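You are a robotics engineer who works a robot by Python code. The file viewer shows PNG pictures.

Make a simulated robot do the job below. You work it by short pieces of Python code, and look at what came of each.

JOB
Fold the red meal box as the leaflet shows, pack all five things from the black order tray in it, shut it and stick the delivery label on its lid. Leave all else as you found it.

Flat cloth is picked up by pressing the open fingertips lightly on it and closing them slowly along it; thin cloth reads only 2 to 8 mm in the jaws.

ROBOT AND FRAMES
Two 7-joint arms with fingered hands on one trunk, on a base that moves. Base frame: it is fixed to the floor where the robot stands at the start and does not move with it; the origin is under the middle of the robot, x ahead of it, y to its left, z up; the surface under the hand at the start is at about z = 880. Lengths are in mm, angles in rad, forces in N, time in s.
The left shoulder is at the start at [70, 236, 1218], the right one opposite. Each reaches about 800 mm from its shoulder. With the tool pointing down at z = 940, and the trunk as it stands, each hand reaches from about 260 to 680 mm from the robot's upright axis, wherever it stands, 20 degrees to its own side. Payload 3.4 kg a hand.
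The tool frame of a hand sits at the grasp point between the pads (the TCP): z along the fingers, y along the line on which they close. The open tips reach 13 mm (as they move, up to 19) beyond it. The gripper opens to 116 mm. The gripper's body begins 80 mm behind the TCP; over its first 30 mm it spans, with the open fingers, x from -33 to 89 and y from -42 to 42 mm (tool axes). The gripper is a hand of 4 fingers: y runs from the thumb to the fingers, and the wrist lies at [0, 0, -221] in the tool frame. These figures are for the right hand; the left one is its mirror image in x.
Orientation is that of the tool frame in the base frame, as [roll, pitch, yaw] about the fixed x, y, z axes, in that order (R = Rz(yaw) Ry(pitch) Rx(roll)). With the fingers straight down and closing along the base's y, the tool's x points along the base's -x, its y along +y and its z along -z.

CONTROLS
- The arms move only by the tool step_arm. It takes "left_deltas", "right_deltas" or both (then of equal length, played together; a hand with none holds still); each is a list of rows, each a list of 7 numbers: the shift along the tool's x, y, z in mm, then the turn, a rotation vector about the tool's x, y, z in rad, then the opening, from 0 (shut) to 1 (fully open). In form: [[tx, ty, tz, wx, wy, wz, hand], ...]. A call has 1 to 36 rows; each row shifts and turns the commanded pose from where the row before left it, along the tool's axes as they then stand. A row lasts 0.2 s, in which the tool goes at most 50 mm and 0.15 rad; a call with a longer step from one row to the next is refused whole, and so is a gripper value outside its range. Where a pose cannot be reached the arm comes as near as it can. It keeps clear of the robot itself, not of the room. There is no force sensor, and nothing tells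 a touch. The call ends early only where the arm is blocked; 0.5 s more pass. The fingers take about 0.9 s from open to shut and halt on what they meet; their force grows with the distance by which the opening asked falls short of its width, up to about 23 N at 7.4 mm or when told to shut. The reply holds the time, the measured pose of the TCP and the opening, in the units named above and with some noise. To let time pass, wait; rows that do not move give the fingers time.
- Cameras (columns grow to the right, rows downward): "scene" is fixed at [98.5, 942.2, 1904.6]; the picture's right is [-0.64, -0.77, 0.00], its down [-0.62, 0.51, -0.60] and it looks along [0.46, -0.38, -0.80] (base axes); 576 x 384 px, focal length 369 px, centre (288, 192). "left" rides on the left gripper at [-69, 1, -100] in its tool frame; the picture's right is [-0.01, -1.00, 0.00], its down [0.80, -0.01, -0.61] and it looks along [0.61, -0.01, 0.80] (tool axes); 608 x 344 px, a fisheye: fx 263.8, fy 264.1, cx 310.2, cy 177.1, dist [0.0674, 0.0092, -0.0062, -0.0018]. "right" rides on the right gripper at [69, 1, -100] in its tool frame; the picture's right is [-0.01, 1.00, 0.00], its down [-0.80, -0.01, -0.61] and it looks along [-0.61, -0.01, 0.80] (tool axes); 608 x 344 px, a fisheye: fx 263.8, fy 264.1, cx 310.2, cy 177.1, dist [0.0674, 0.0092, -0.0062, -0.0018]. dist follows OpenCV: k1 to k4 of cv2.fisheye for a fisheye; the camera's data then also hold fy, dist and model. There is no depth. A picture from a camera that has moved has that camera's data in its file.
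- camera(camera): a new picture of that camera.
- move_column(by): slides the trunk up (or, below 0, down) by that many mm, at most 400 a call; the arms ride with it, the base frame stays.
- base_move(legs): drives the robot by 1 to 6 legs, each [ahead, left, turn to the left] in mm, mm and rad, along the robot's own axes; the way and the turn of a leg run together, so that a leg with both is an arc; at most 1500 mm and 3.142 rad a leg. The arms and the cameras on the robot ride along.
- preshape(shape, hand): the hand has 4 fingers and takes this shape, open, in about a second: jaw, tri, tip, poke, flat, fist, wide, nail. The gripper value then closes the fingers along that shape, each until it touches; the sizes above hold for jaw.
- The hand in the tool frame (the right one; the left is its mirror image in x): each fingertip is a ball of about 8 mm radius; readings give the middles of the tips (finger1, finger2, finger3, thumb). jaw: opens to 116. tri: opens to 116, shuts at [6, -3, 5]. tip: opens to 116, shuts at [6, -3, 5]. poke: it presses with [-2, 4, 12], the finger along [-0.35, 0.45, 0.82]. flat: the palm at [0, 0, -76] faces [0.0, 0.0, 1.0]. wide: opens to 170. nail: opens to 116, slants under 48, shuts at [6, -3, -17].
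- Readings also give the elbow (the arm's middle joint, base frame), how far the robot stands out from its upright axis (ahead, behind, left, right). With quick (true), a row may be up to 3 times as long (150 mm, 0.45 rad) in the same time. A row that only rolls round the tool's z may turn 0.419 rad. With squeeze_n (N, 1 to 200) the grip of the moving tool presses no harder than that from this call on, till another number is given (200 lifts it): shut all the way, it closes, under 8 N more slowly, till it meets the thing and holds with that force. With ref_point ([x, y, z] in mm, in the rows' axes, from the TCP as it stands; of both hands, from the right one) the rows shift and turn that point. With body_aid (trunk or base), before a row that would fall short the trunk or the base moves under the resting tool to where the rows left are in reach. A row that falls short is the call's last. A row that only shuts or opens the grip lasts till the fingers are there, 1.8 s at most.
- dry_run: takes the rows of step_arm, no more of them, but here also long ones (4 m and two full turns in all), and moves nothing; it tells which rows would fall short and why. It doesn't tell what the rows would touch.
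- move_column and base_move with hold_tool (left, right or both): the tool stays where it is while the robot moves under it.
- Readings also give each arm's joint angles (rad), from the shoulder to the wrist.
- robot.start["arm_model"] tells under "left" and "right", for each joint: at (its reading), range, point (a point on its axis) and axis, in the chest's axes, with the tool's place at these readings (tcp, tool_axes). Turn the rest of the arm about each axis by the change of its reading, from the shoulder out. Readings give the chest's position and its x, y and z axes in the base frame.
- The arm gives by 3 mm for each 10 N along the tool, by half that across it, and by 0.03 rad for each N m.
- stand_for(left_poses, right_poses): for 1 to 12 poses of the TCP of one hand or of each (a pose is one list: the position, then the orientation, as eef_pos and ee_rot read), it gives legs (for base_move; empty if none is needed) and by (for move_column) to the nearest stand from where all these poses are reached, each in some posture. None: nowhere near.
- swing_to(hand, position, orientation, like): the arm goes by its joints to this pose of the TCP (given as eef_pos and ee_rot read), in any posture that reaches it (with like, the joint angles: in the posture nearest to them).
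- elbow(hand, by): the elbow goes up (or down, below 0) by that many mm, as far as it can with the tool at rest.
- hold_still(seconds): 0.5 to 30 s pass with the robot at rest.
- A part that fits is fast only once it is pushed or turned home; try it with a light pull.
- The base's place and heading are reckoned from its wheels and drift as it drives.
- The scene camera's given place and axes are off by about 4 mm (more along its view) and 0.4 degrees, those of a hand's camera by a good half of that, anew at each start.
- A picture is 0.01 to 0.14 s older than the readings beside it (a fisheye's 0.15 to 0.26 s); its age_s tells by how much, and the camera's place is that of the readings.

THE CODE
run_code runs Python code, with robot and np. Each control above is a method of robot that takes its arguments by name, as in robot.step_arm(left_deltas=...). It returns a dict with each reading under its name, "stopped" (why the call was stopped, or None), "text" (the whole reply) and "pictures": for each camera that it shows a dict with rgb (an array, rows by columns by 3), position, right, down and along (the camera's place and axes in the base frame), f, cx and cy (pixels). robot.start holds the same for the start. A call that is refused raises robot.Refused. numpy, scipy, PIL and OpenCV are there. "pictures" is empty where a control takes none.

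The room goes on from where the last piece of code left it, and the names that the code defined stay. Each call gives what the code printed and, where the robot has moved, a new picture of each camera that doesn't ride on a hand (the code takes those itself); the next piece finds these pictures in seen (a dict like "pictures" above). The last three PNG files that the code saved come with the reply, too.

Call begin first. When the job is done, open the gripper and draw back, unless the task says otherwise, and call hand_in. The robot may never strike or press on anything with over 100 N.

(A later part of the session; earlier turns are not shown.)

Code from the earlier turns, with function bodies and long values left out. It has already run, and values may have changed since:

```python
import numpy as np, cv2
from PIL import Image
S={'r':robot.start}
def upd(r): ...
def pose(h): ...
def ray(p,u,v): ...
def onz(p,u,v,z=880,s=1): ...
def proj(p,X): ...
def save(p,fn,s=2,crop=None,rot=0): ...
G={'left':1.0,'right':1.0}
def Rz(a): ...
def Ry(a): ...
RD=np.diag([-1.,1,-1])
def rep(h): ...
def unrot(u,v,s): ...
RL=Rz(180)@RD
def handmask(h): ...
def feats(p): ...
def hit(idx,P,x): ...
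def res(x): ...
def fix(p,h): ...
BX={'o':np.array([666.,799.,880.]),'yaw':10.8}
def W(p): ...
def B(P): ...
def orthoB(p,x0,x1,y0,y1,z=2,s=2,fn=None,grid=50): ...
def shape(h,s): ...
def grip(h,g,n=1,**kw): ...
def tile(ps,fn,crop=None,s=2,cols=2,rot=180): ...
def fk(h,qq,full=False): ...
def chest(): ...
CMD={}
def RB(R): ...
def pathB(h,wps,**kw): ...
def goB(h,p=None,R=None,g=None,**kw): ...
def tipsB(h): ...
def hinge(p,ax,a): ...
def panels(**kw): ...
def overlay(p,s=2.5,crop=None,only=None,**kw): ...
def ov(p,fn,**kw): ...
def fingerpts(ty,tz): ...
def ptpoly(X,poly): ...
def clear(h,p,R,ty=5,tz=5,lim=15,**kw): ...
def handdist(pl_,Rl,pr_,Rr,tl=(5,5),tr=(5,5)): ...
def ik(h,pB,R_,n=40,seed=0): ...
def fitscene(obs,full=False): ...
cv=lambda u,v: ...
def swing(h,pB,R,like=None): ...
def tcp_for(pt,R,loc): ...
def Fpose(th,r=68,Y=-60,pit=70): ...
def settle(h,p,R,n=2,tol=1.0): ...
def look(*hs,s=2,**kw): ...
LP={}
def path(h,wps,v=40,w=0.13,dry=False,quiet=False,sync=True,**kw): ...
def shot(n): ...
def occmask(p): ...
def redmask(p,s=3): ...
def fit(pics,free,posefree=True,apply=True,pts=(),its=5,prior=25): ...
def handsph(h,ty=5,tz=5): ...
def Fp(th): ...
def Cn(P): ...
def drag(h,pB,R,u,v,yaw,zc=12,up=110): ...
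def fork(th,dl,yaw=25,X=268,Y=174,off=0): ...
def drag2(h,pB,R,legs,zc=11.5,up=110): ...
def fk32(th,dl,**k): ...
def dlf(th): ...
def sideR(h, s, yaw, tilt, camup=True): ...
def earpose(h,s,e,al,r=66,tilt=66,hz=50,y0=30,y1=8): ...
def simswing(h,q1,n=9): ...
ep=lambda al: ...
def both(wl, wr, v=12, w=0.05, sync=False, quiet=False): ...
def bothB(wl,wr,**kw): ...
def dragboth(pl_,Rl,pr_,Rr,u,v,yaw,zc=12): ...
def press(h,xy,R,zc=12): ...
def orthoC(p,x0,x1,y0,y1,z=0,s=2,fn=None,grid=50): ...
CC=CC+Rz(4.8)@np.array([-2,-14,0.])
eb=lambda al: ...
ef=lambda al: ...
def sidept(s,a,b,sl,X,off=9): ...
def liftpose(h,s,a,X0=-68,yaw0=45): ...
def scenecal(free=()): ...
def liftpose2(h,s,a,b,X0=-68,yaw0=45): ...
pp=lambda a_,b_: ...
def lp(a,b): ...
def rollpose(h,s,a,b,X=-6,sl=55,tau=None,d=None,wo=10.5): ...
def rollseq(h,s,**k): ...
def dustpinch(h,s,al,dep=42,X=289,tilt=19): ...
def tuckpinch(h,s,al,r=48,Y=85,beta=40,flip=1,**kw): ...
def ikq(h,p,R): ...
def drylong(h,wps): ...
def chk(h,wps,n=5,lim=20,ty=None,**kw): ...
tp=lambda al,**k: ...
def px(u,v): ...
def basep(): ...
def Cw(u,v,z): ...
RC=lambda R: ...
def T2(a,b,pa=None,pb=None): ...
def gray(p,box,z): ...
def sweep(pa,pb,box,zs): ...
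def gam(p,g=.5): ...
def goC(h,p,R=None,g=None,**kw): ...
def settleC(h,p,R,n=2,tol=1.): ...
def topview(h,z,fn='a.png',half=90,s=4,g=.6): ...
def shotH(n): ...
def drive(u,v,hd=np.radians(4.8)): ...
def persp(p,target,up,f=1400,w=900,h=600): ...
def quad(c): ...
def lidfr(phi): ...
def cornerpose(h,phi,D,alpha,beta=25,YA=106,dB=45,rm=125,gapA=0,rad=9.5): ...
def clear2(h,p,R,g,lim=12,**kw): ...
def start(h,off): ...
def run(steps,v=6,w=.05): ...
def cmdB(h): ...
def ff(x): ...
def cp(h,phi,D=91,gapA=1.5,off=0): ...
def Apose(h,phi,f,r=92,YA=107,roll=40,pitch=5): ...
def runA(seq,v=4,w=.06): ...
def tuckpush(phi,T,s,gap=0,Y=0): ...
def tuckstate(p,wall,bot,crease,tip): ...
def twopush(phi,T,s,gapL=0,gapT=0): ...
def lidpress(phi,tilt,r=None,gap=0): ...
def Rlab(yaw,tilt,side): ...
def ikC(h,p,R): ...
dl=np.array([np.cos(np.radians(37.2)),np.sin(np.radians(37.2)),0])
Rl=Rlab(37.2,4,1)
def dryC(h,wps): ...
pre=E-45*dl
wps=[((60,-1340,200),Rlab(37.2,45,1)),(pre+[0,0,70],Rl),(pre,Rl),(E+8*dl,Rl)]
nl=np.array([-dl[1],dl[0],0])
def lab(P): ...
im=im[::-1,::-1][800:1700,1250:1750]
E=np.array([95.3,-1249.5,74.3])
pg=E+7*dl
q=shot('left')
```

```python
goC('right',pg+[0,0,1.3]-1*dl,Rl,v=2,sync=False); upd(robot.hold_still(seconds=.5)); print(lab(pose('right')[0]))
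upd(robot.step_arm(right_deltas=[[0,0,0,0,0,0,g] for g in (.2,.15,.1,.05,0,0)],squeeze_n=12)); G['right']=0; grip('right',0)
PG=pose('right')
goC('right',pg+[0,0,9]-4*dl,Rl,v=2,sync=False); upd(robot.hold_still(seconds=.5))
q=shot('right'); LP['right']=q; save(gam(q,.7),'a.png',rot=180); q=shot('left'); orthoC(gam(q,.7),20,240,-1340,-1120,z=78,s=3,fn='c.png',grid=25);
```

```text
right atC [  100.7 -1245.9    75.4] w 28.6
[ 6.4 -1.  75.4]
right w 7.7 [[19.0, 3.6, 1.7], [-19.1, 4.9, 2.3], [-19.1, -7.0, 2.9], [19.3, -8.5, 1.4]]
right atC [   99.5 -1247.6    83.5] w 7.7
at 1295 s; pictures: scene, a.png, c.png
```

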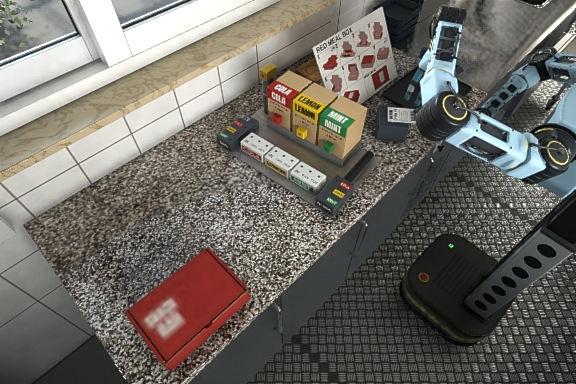

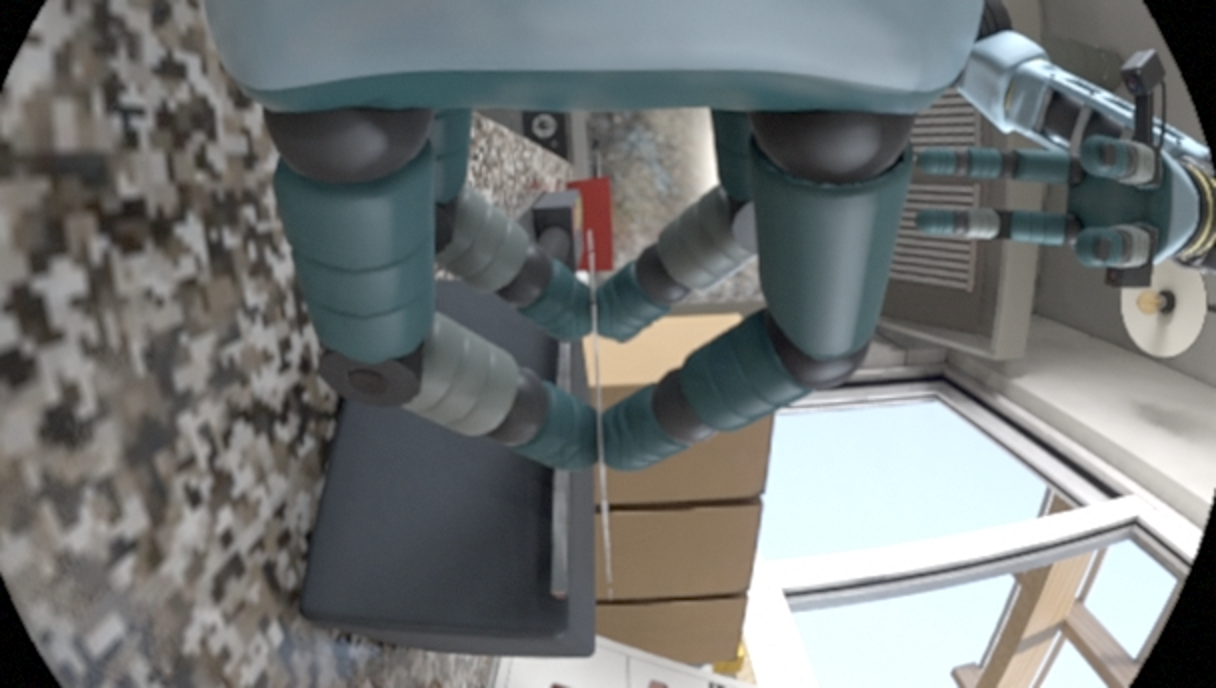

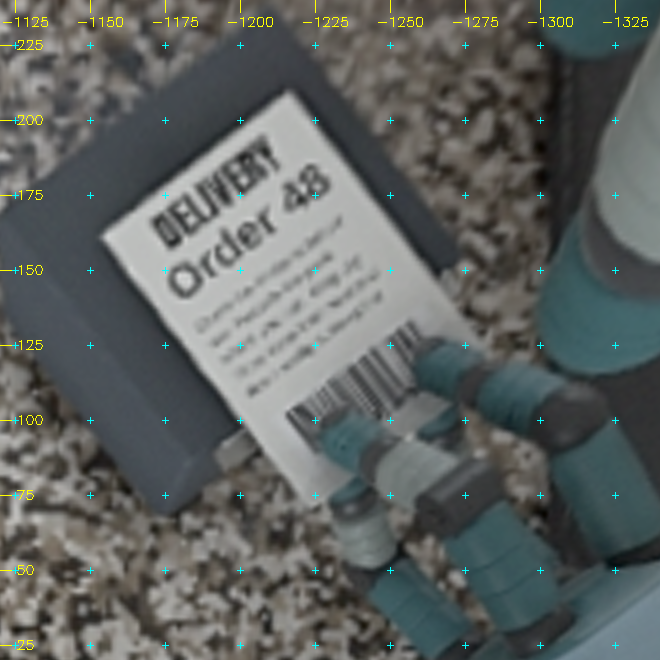

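```python
goC('left',(40,-1020,280),RL,v=25)
goC('right',(80,-1265,120),Rl,v=8,sync=False); goC('right',(60,-1290,160),Rl,v=12,sync=False)
upd(robot.move_column(by=105)); print(Cn(pose('right')[0]),Cn(pose('left')[0]))
q=shot('right'); save(gam(q,.7),'a.png',rot=180)
drive(-432,-255)
upd(robot.hold_still(seconds=.5)); q=shot('right'); save(gam(q,.7),'b.png',rot=180); q=shot('left'); save(gam(q,.7),'c.png',rot=180)
```

```text
left atC [   39.2 -1018.1   280.4] w 115.5
right atC [   82.1 -1264.4   119.3] w 7.3
right atC [   59.8 -1290.2   158.2] w 7.3
[   60.4 -1289.    263.7] [   39.7 -1018.9   385.3]
[[-61.87723879644584, 997.5778988979139, 0.0], [0, 0, 0.02177580409572781]]
None [-16.4, 846.9, 0.061] [-426.8 -271.2    0. ] 115.5 7.2
at 1309 s; pictures: scene, a.png, b.png, c.png
```

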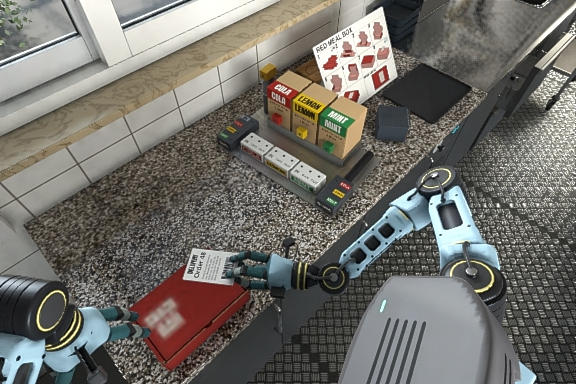

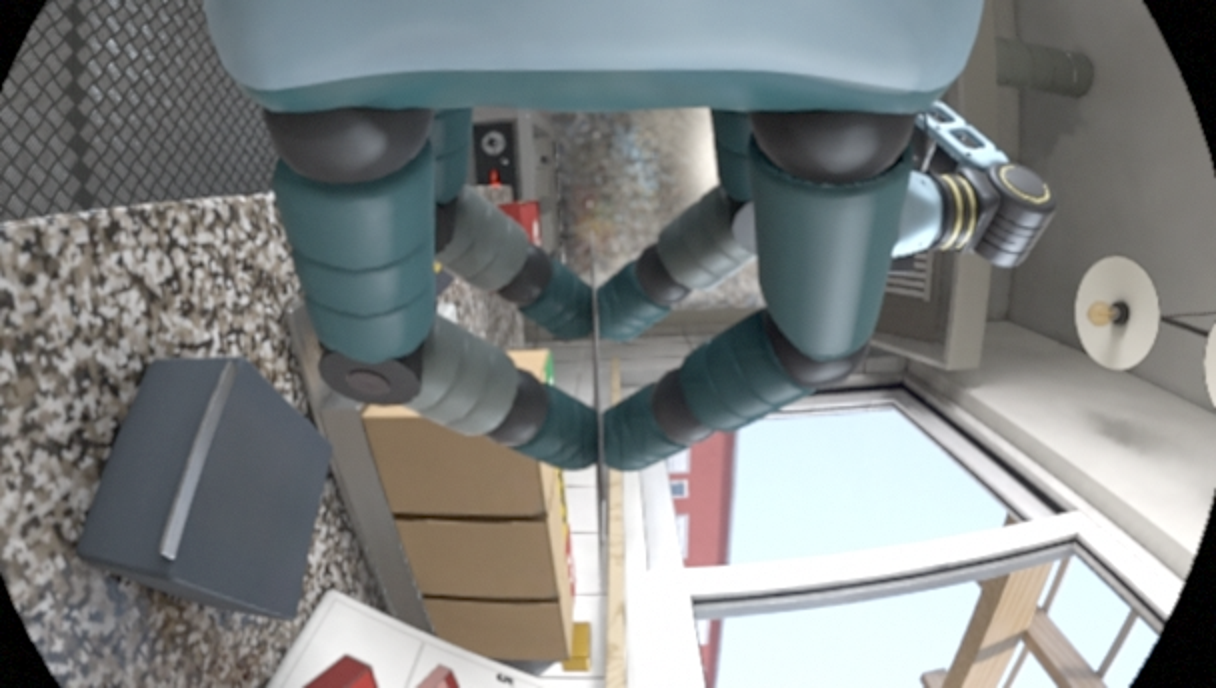

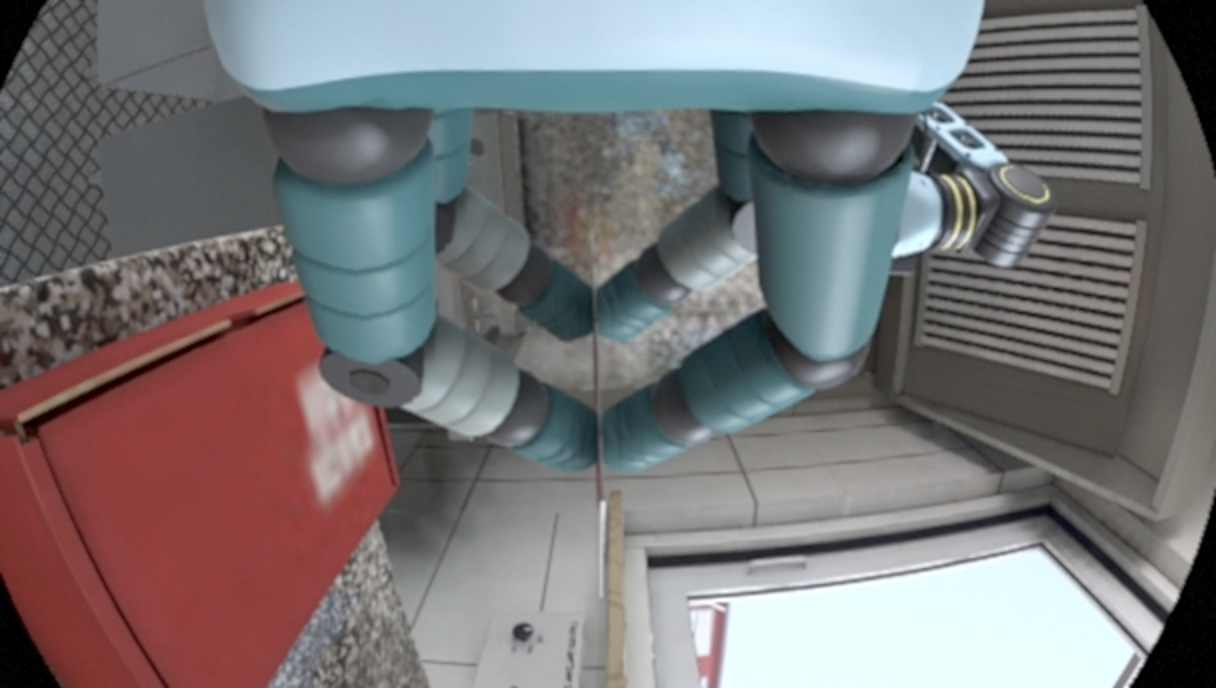

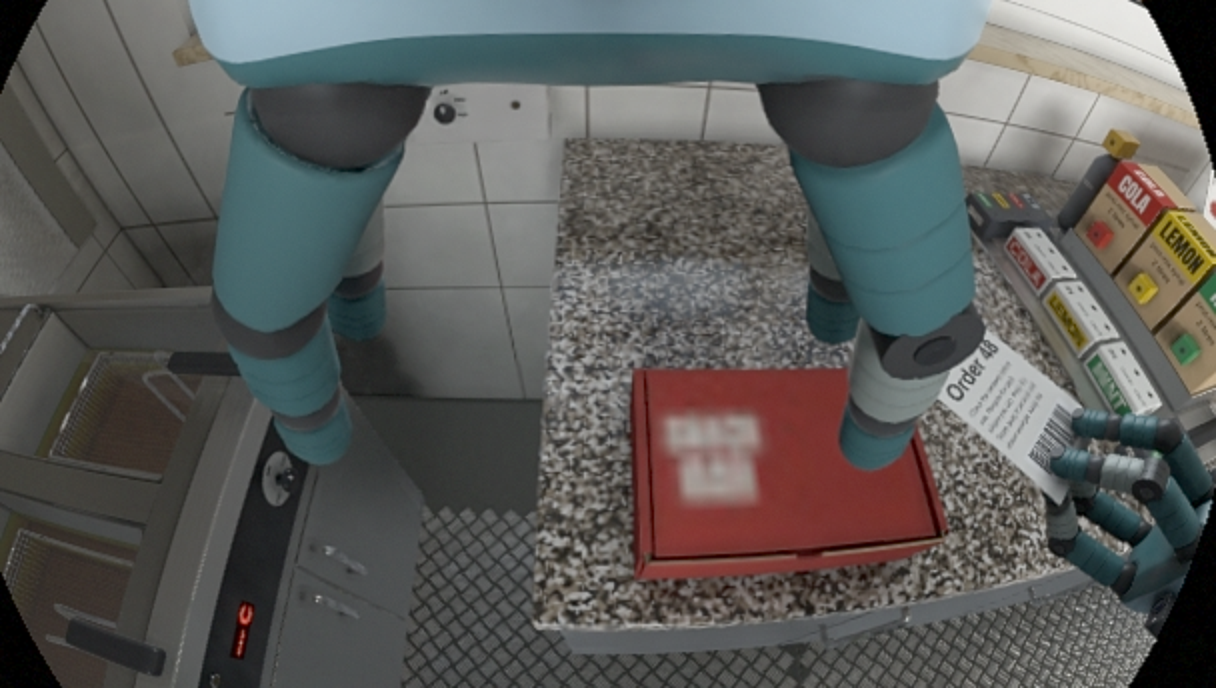

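```python
r=upd(robot.base_move(legs=[[40,0,0]])); CMD.clear(); upd(robot.move_column(by=-90)); upd(robot.hold_still(seconds=.5))
a=shot('right'); b=shot('left'); fit([a,b],[],its=7); fit([a,b],[],its=7); scenecal()
print(B([*basep()[:2],880]),B(chest()[0]),B(pose('right')[0]),B(pose('left')[0]))
ov(a,'right.png',s=2); ov(b,'left.png',s=2)
def labpose(th,lift=0,Xf=57,Y=-21,Lz=107):
    R=Rlab(0,th,1); return np.array([Xf,Y,81.2+lift])-Lz*R[:,2],R
for th in (12,14,16,18,20,22):
    p,R=labpose(th); print(th,p,clear('right',p,R,ty=7,tz=2,lim=15))
print([(round(a[0],2),np.round(a[1],1).tolist(),a[2]) for a in ikq('right',*labpose(18))[:3]])
```

```text
fit d [-2.9  3.   0.2] {} n [52, 115] med 0.75
fit d [-0.  0.  0.] {} n [52, 115] med 0.75
fit d [-0.2 -1.   0.1] {} n [89] med 0.60
[ -3.9  51.8  -4.8  -4.    3.4 -18.4]
[-506.3  -70.3    0. ] [-504.   -67.6  360.4] [ -53.5 -104.1  174.9] [-74.  168.8 296.2]
12 [-47.7 -21.  103.4] F -10f, lid -10f, T -9f
14 [-46.8 -21.  107.1] F -10f, lid -9f, T -9f
16 [-45.9 -21.  110.7] F -8f, lid -5f, T -5f
18 [-44.8 -21.  114.3] F -3f, lid -0f, T -0f
20 [-43.5 -21.  117.8] F 2f, lid 4f, T 4f
22 [-42.2 -21.  121.3] F 7f, lid 8f, T 8f
[(np.float64(0.44), [0.2, 0.0, -1.2, 1.9, -0.9, -1.4, -2.0], array([-363.5, -292.7,   96.6])), (np.float64(0.36), [0.1, -0.0, -1.0, 1.9, 2.2, 1.2, 1.0], array([-401.6, -272. ,   90.2])), (np.float64(0.12), [1.7, -0.1, -2.2, 1.9, -2.7, 1.7, 2.3], array([-172.4, -249.1,  367.4]))]
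at 1313 s; pictures: scene, right.png, left.png
```

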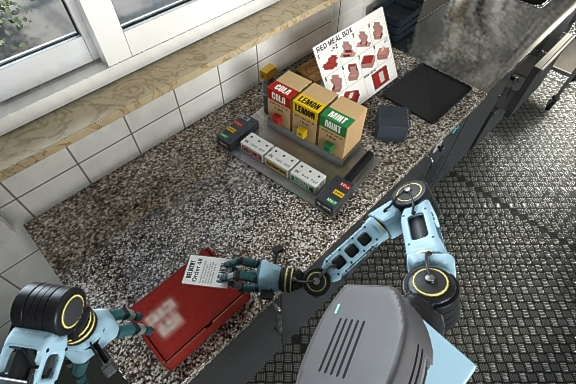

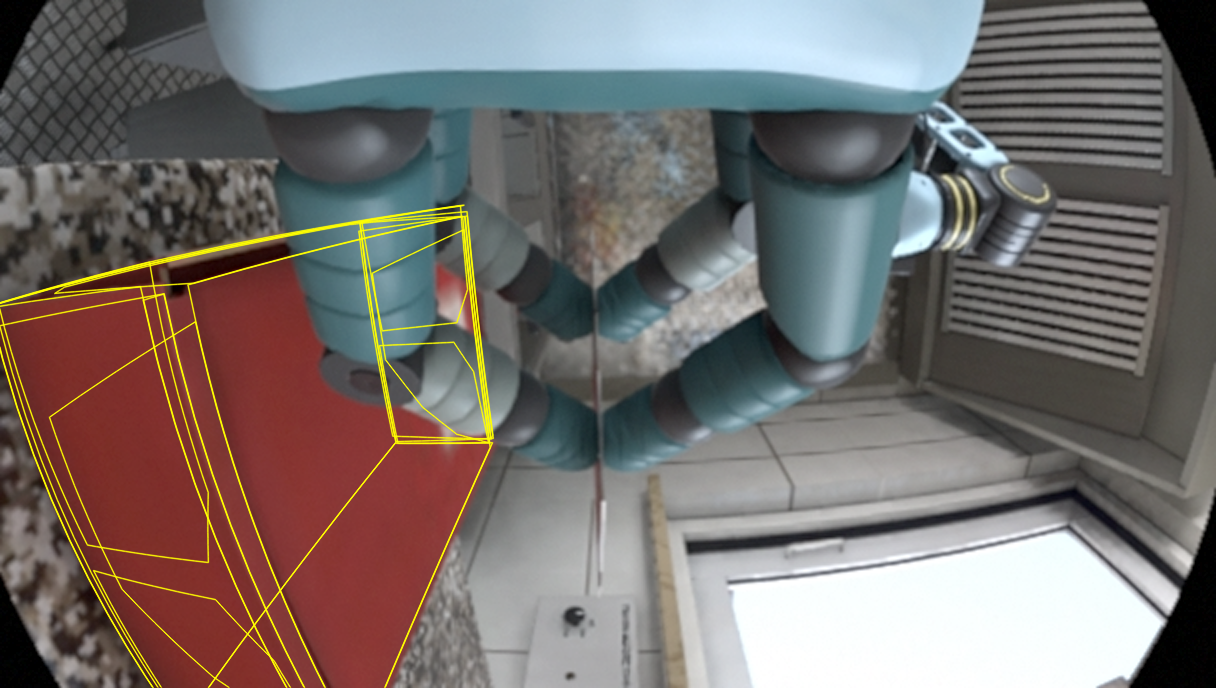

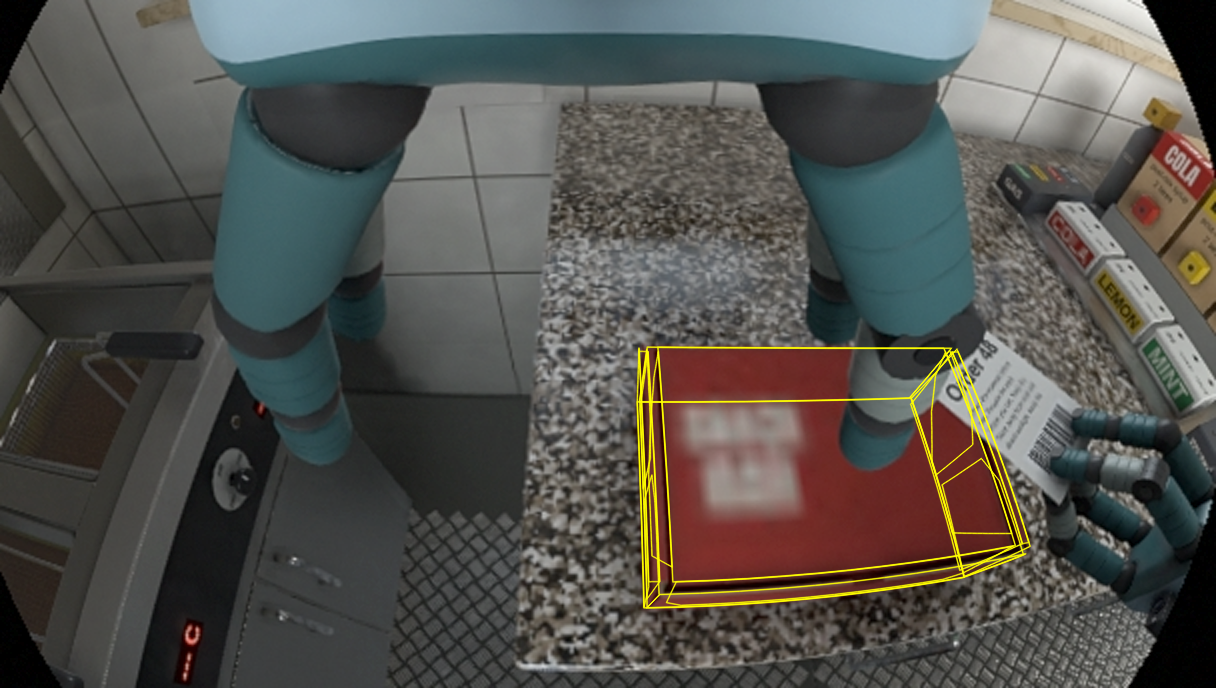

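```python
TH=21
Rq=Rz(-90)@RL; Rq=Ry(-15)@Rq
p,R=labpose(TH,lift=12); wps=[(p+[-10,0,45],R),(p,R)]
chk('right',wps,ty=7,lim=12)
okr=drylong('right',wps+[labpose(TH),(labpose(TH)[0]-40*R[:,2],R)])
wl=[([10,110,210],Ry(-10)@Rz(-80)@RL),([35,20,150],Rq)]
okl=drylong('left',wl+[([55,-21,98],Rq)]); print([handdist(*w,*labpose(TH)) for w in wl+[([55,-21,98],Rq)]])
assert okr and okl
pathB('right',wps,v=12,w=.06); settle('right',p,R)
goB('left',*wl[0],g=1,v=25); upd(robot.hold_still(seconds=.5)); b=shot('left'); LP['left']=b
ov(gam(b,.7),'left.png',s=2); a=shot('right'); ov(gam(a,.7),'right.png',s=2); rep('right')
```

```text
seg 0 ['', '', '', '', '']
 seg 1 ['', '', '', '', '']
every row is in reach
every row is in reach
[np.float64(99.52951250741073), np.float64(33.501913891732215), np.float64(29.8844994678441)]
right atB [-41.9 -19.9 130.5] errB [ 0.9  1.1 -1. ] rot 0.2 w 7.3
left atB [ 10.7 108.5 210.1] errB [ 0.7 -1.5  0.1] rot 0.4 w 115.5
right [ 485.6  935.8 1013.3] x [0.08, -1.0, -0.0] y [-0.36, -0.03, -0.93] z [0.93, 0.08, -0.36] w 7.2 q [1.0, 0.16, -1.66, 1.95, -0.22, -1.79, -1.54]
at 1324 s; pictures: scene, left.png, right.png
```

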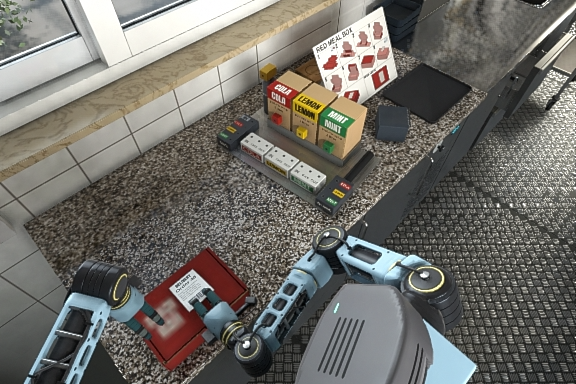

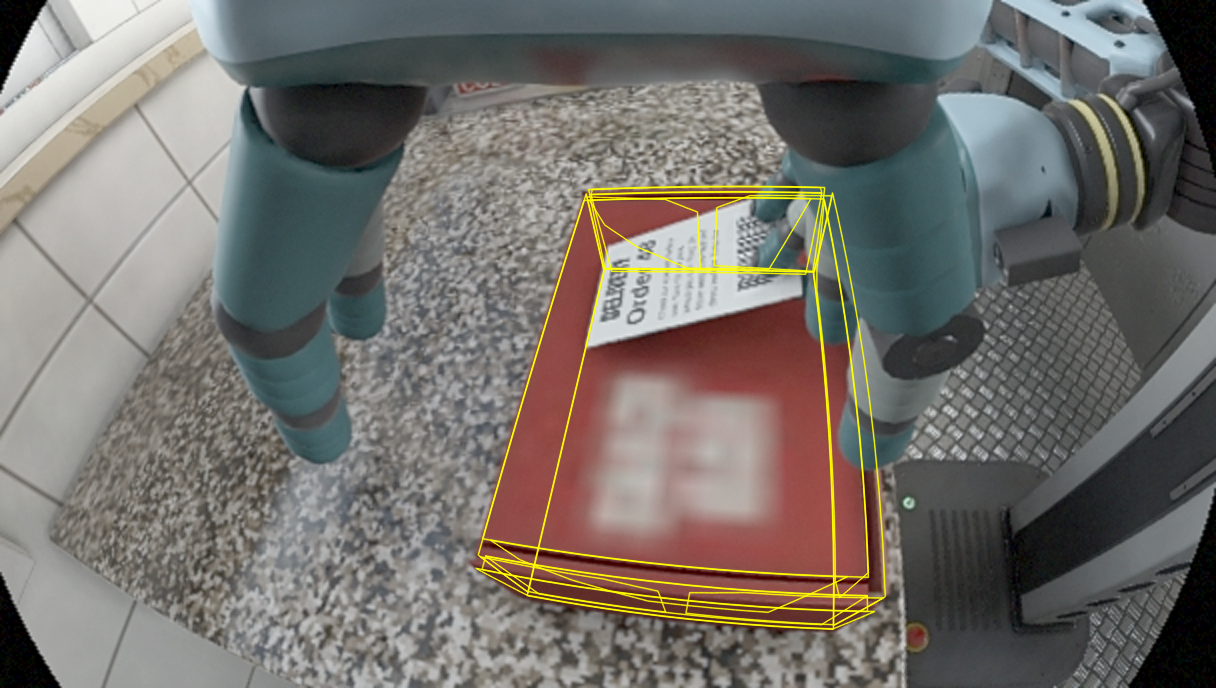

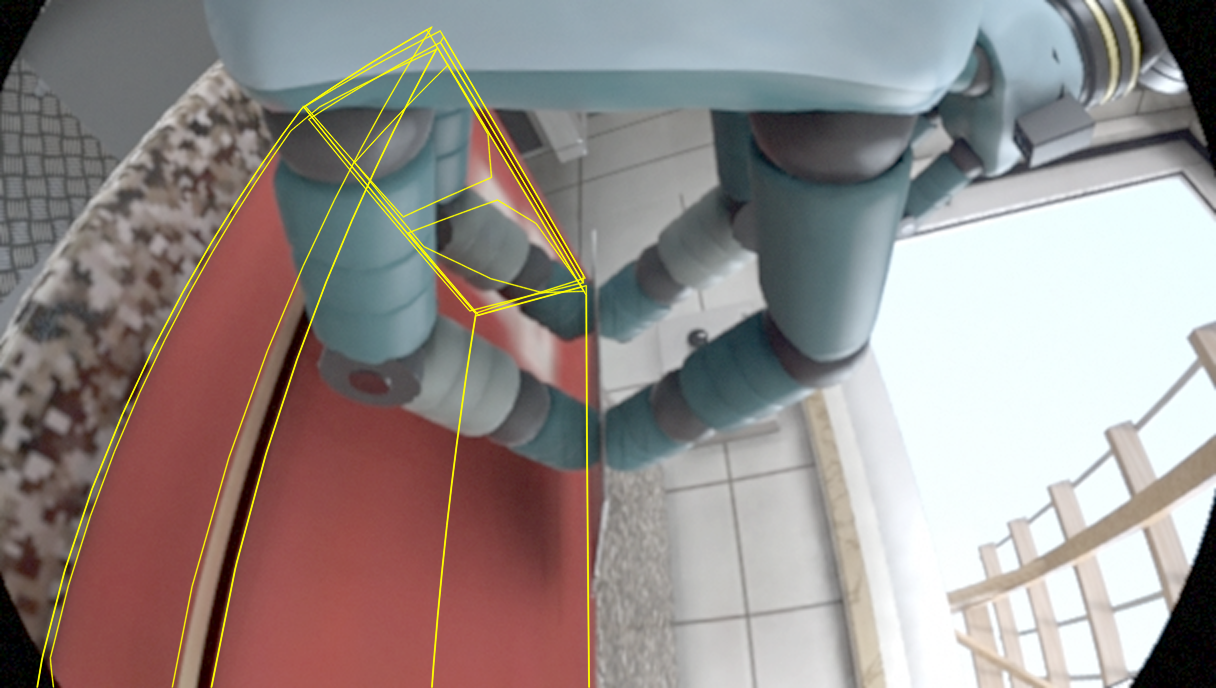

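```python
fit([a,b],[],its=7,apply=True)
P0,R0=pose('right'); save(gam(a,.7),'a.png',s=6,crop=(270,20,350,260),rot=180)
for nm,uv in (('far-left',(588,347)),('far-right',(609,247)),('near-left',(801,293))):
    d=ray(b,*unrot(*uv,2)); o=b['position']
    for sag in (0,3):
        n=R0@np.array([0,np.cos(np.radians(sag)),-np.sin(np.radians(sag))]); X=o+d*((P0-o)@n)/(d@n); uvr=proj(a,X)
        print(nm,sag,'B',B(X),'tool',(X-P0)@R0,'right px',(608-uvr[0]-.5)*2,(344-uvr[1]-.5)*2)
print(B(P0)); orthoB(gam(b,.7),-110,110,-160,160,z=80,s=3,fn='b.png');
```

```text
fit d [1.7 1.8 0.3] {} n [35, 94] med 0.48
far-left 0 B [51.  19.3 96.8] tool [-42.2  -0.  102.3] right px 591.3785216875538 412.17193821681
far-left 3 B [53.3 14.1 89.9] tool [-37.1   5.6 107. ] right px 578.9910249617834 427.2917186137014
far-right 0 B [ 52.4 -57.6  96.1] tool [ 34.6  -0.  104.2] right px 593.5153208133017 589.2126546304222
far-right 3 B [ 54.8 -65.3  89. ] tool [ 42.4   5.7 109. ] right px 578.8774756156547 611.1987922573364
near-left 0 B [-51.5  15.6 135.9] tool [-38.1  -0.   -7.4] right px 590.3445004828205 231.13727171685366
near-left 3 B [-51.5  16.  136.3] tool [-38.5  -0.4  -7.5] right px 591.7527310347373 230.04214180025207
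[-44.8 -22.5 133.3]
at 1324 s; pictures: a.png, b.png
```

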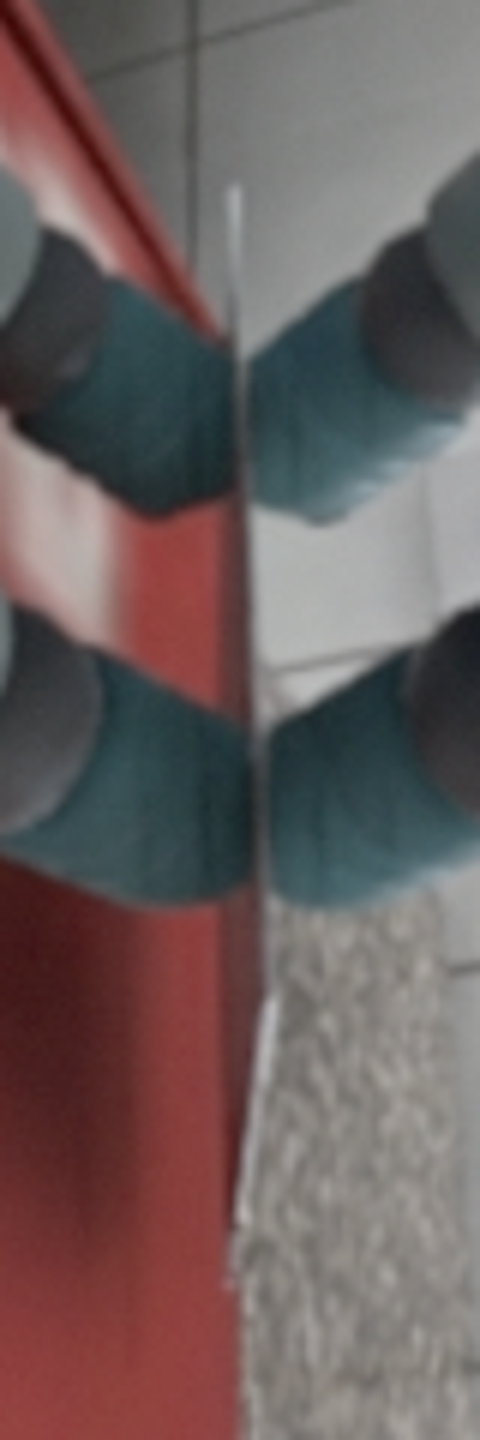

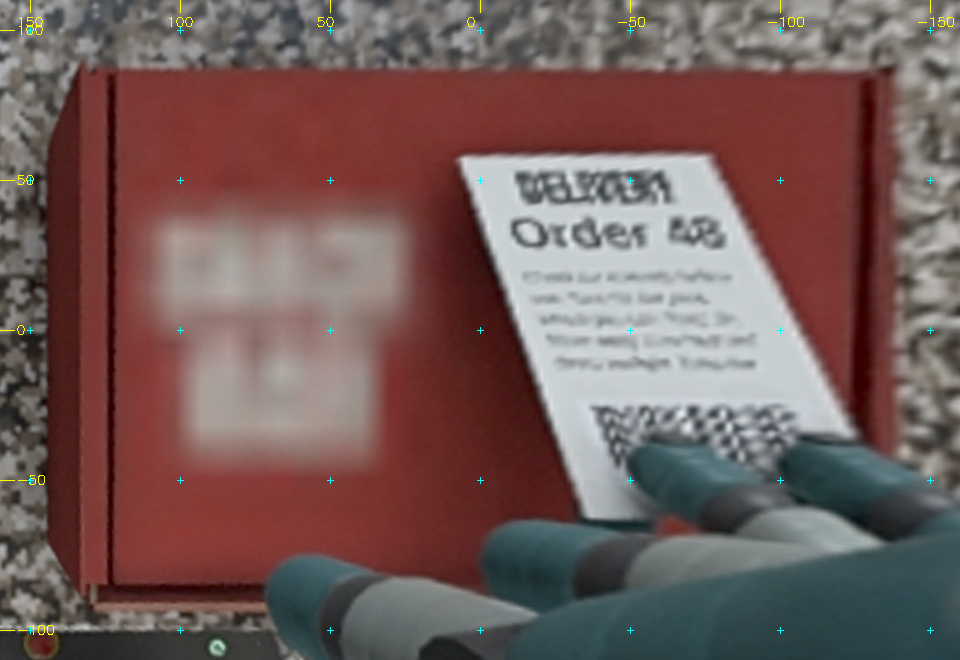

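```python
Rr_=Rlab(0,22,1); pT=np.array([58,-21.5,82.2])-Rr_@np.array([0,1.5,105]); print(pT,clear('right',pT,Rr_,ty=7,tz=2,lim=15))
goB('right',pT+[0,0,6],Rr_,v=4,w=.02); settle('right',pT+[0,0,6],Rr_,tol=.8)
goB('right',pT,Rr_,v=2,sync=False); upd(robot.hold_still(seconds=.5)); print(B(pose('right')[0])-pT)
grip('left',0,squeeze_n=200); ft=np.array(S['r']['left_fingertips']); print(ft)
locs=[np.array([0,s_*6.5,3.5]) for s_ in(1,-1)]; locL=min(locs,key=lambda t:(Rq@t)[0])
pL=np.array([52.6,-21,94.5])-Rq@locL; print(pL,handdist(pL,Rq,pT,Rr_),handdist(pL+[0,20,45],Rq,pT,Rr_))
pathB('left',[(pL+[0,20,45],Rq),(pL+[0,0,12],Rq)],v=15); settle('left',pL+[0,0,10],Rq,tol=.8)
b=shot('left'); a=shot('right'); save(gam(b,.7),'left.png',rot=180); save(gam(a,.7),'right.png',rot=180)
```

```text
[-38.8 -21.5 122.9] F 9f, lid 8f, T 8f
right atB [-37.7 -21.  128.1] errB [ 1.1  0.5 -0.8] rot 0.4 w 7.2
right atB [-39.5 -21.3 122.8] errB [-0.7  0.2 -0.1] rot 0.6 w 7.3
[-0.5  0.3 -0.1]
left w 0.0 [[-19.3, 8.2, 5.1], [18.6, 7.0, 6.1], [19.2, -6.3, 5.7], [-18.3, -5.0, 5.6]]
[[-19.3   8.2   5.1]
 [ 18.6   7.    6.1]
 [ 19.2  -6.3   5.7]
 [-18.3  -5.    5.6]]
[ 58.  -21.   99.6] 28.687515175898326 47.08428387717401
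left atB [ 60.1 -20.6 111.4] errB [ 2.2  0.4 -0.2] rot 0.2 w 0.0
at 1339 s; pictures: scene, left.png, right.png
```

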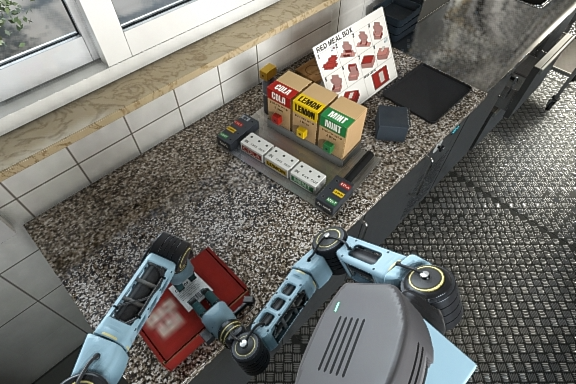

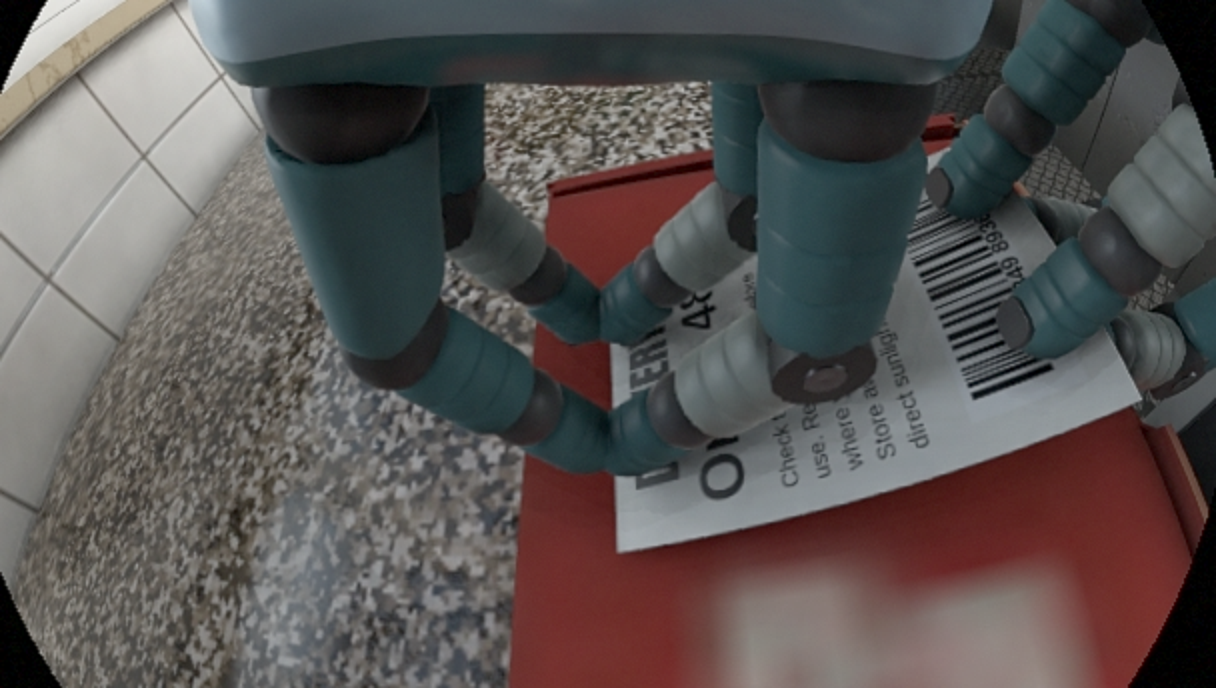

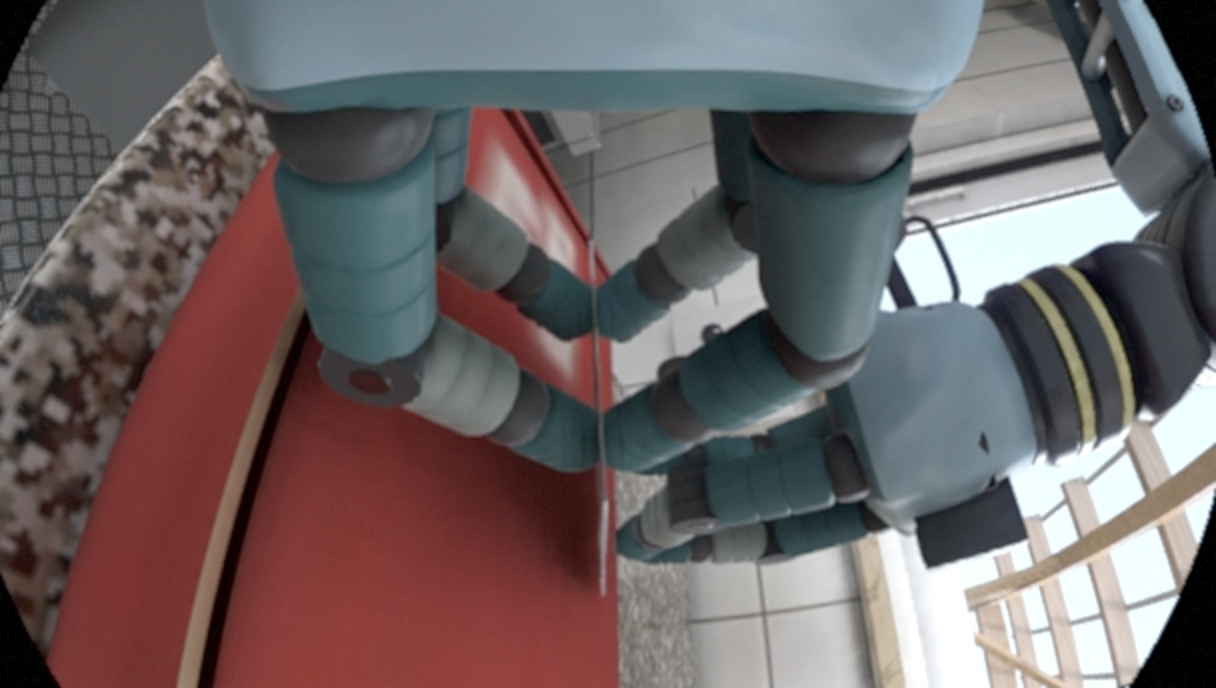

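```python
e1=B(onz(b,*unrot(618,552,2),z=961.5)); e2=B(onz(b,*unrot(611,345,2),z=961.5)); print(e1,e2,tipsB('left'))
pL=np.array([(e1[0]+e2[0])/2-10+3.5,-21,95.])-Rq@np.array([0,np.sign(locL[1])*6.5,5])
goB('left',pL+[0,0,6],Rq,v=3); settle('left',pL+[0,0,6],Rq,tol=.8)
for dz in (3,1,-1,-2.5):
    goB('left',pL+[0,0,dz],Rq,v=2,sync=False,quiet=True); upd(robot.hold_still(seconds=.5)); print(dz,B(pose('left')[0])-pL,B(pose('right')[0])-pT)
b=shot('left'); a=shot('right'); save(gam(b,.7),'left.png',rot=180); save(gam(a,.7),'right.png',rot=180)
```

```text
[60.1 14.8 81.5] [ 61.6 -48.5  81.5] [[ 52.7  -3.  103.6]
 [ 54.1 -40.1 103.3]
 [ 63.7 -40.4 106.2]
 [ 60.6  -3.1 107.6]]
left atB [ 60.5 -21.3 107.3] errB [ 1.1 -0.3 -0.2] rot 0.6 w 0.0
3 [-0.4 -1.1  2.4] [-0.4 -0.3 -0.1]
1 [-1.3  0.2  1.7] [-0.4 -0.3 -0.1]
-1 [-1.2  0.7  0.5] [-0.4 -0.3 -0.2]
-2.5 [-1.2 -0.8 -0.8] [-0.3 -0.1  0.1]
at 1345 s; pictures: scene, left.png, right.png
```

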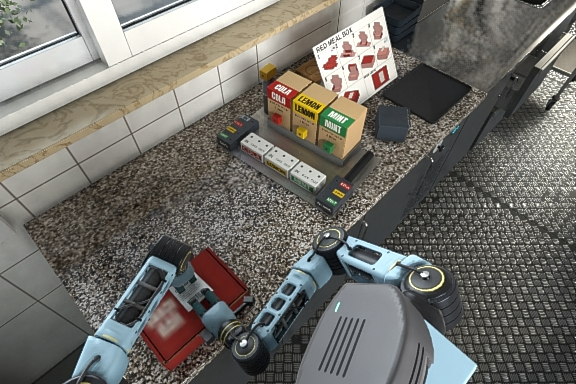

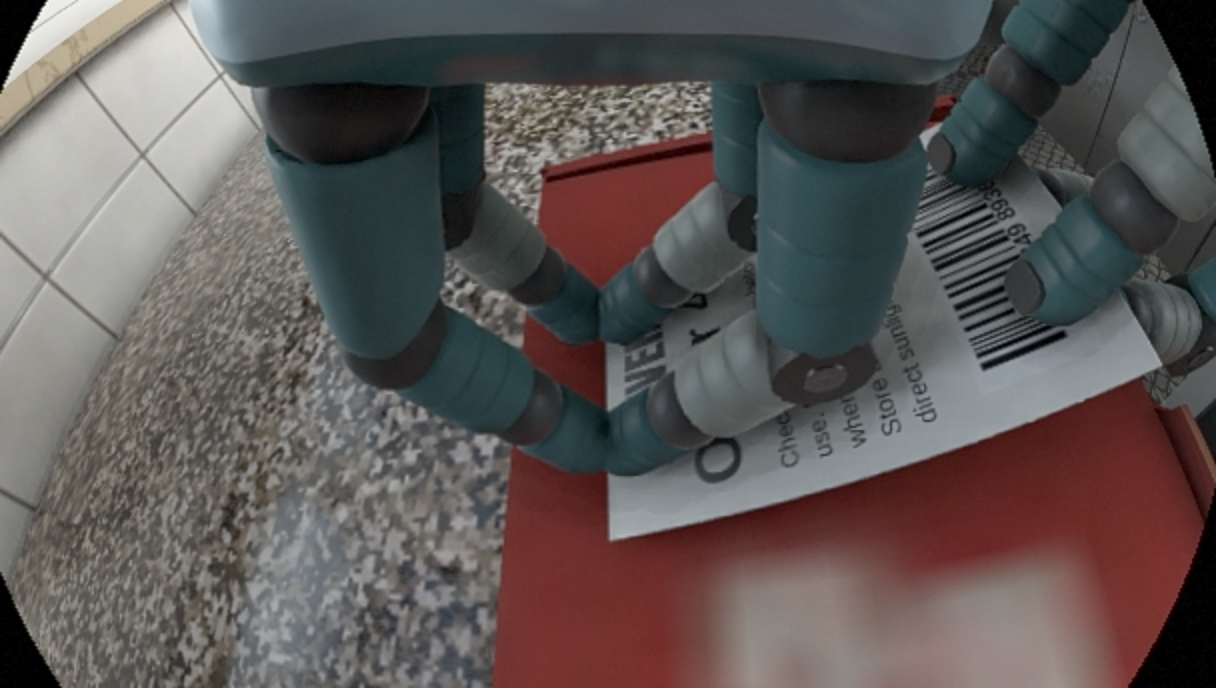

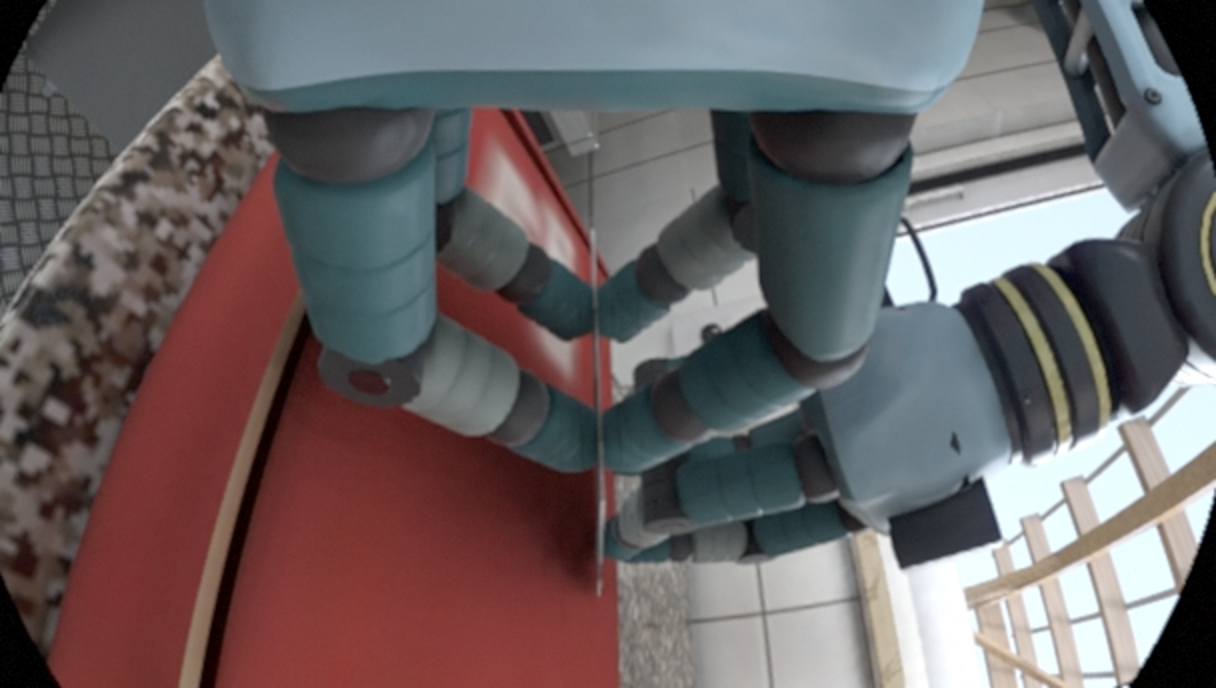

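```python
goB('left',pL+[0,0,-3.5],Rq,v=2,sync=False)
grip('right',.1,n=1)
b0=shot('left'); save(gam(b0,.7),'a.png',rot=180)
zt=Rr_[:,2]; pathB('right',[(pT-30*zt+[0,0,1],Rr_)],v=4,sync=False); upd(robot.hold_still(seconds=.7))
b=shot('left'); a=shot('right'); save(gam(b,.7),'left.png',rot=180); save(gam(a,.7),'right.png',rot=180); print(B(pose('left')[0])-pL)
```

```text
left atB [ 59.  -20.6 100. ] errB [-0.3  0.4  2. ] rot 0.5 w 0.0
right w 11.3 [[18.7, 7.4, 2.1], [-18.9, 6.8, 2.1], [-19.0, -9.1, 3.5], [18.8, -8.9, 2.1]]
right atB [-66.4 -20.9 133.8] errB [ 0.3  0.6 -1.4] rot 0.6 w 11.3
[-1.2  1.  -2.7]
at 1350 s; pictures: scene, a.png, left.png, right.png
```

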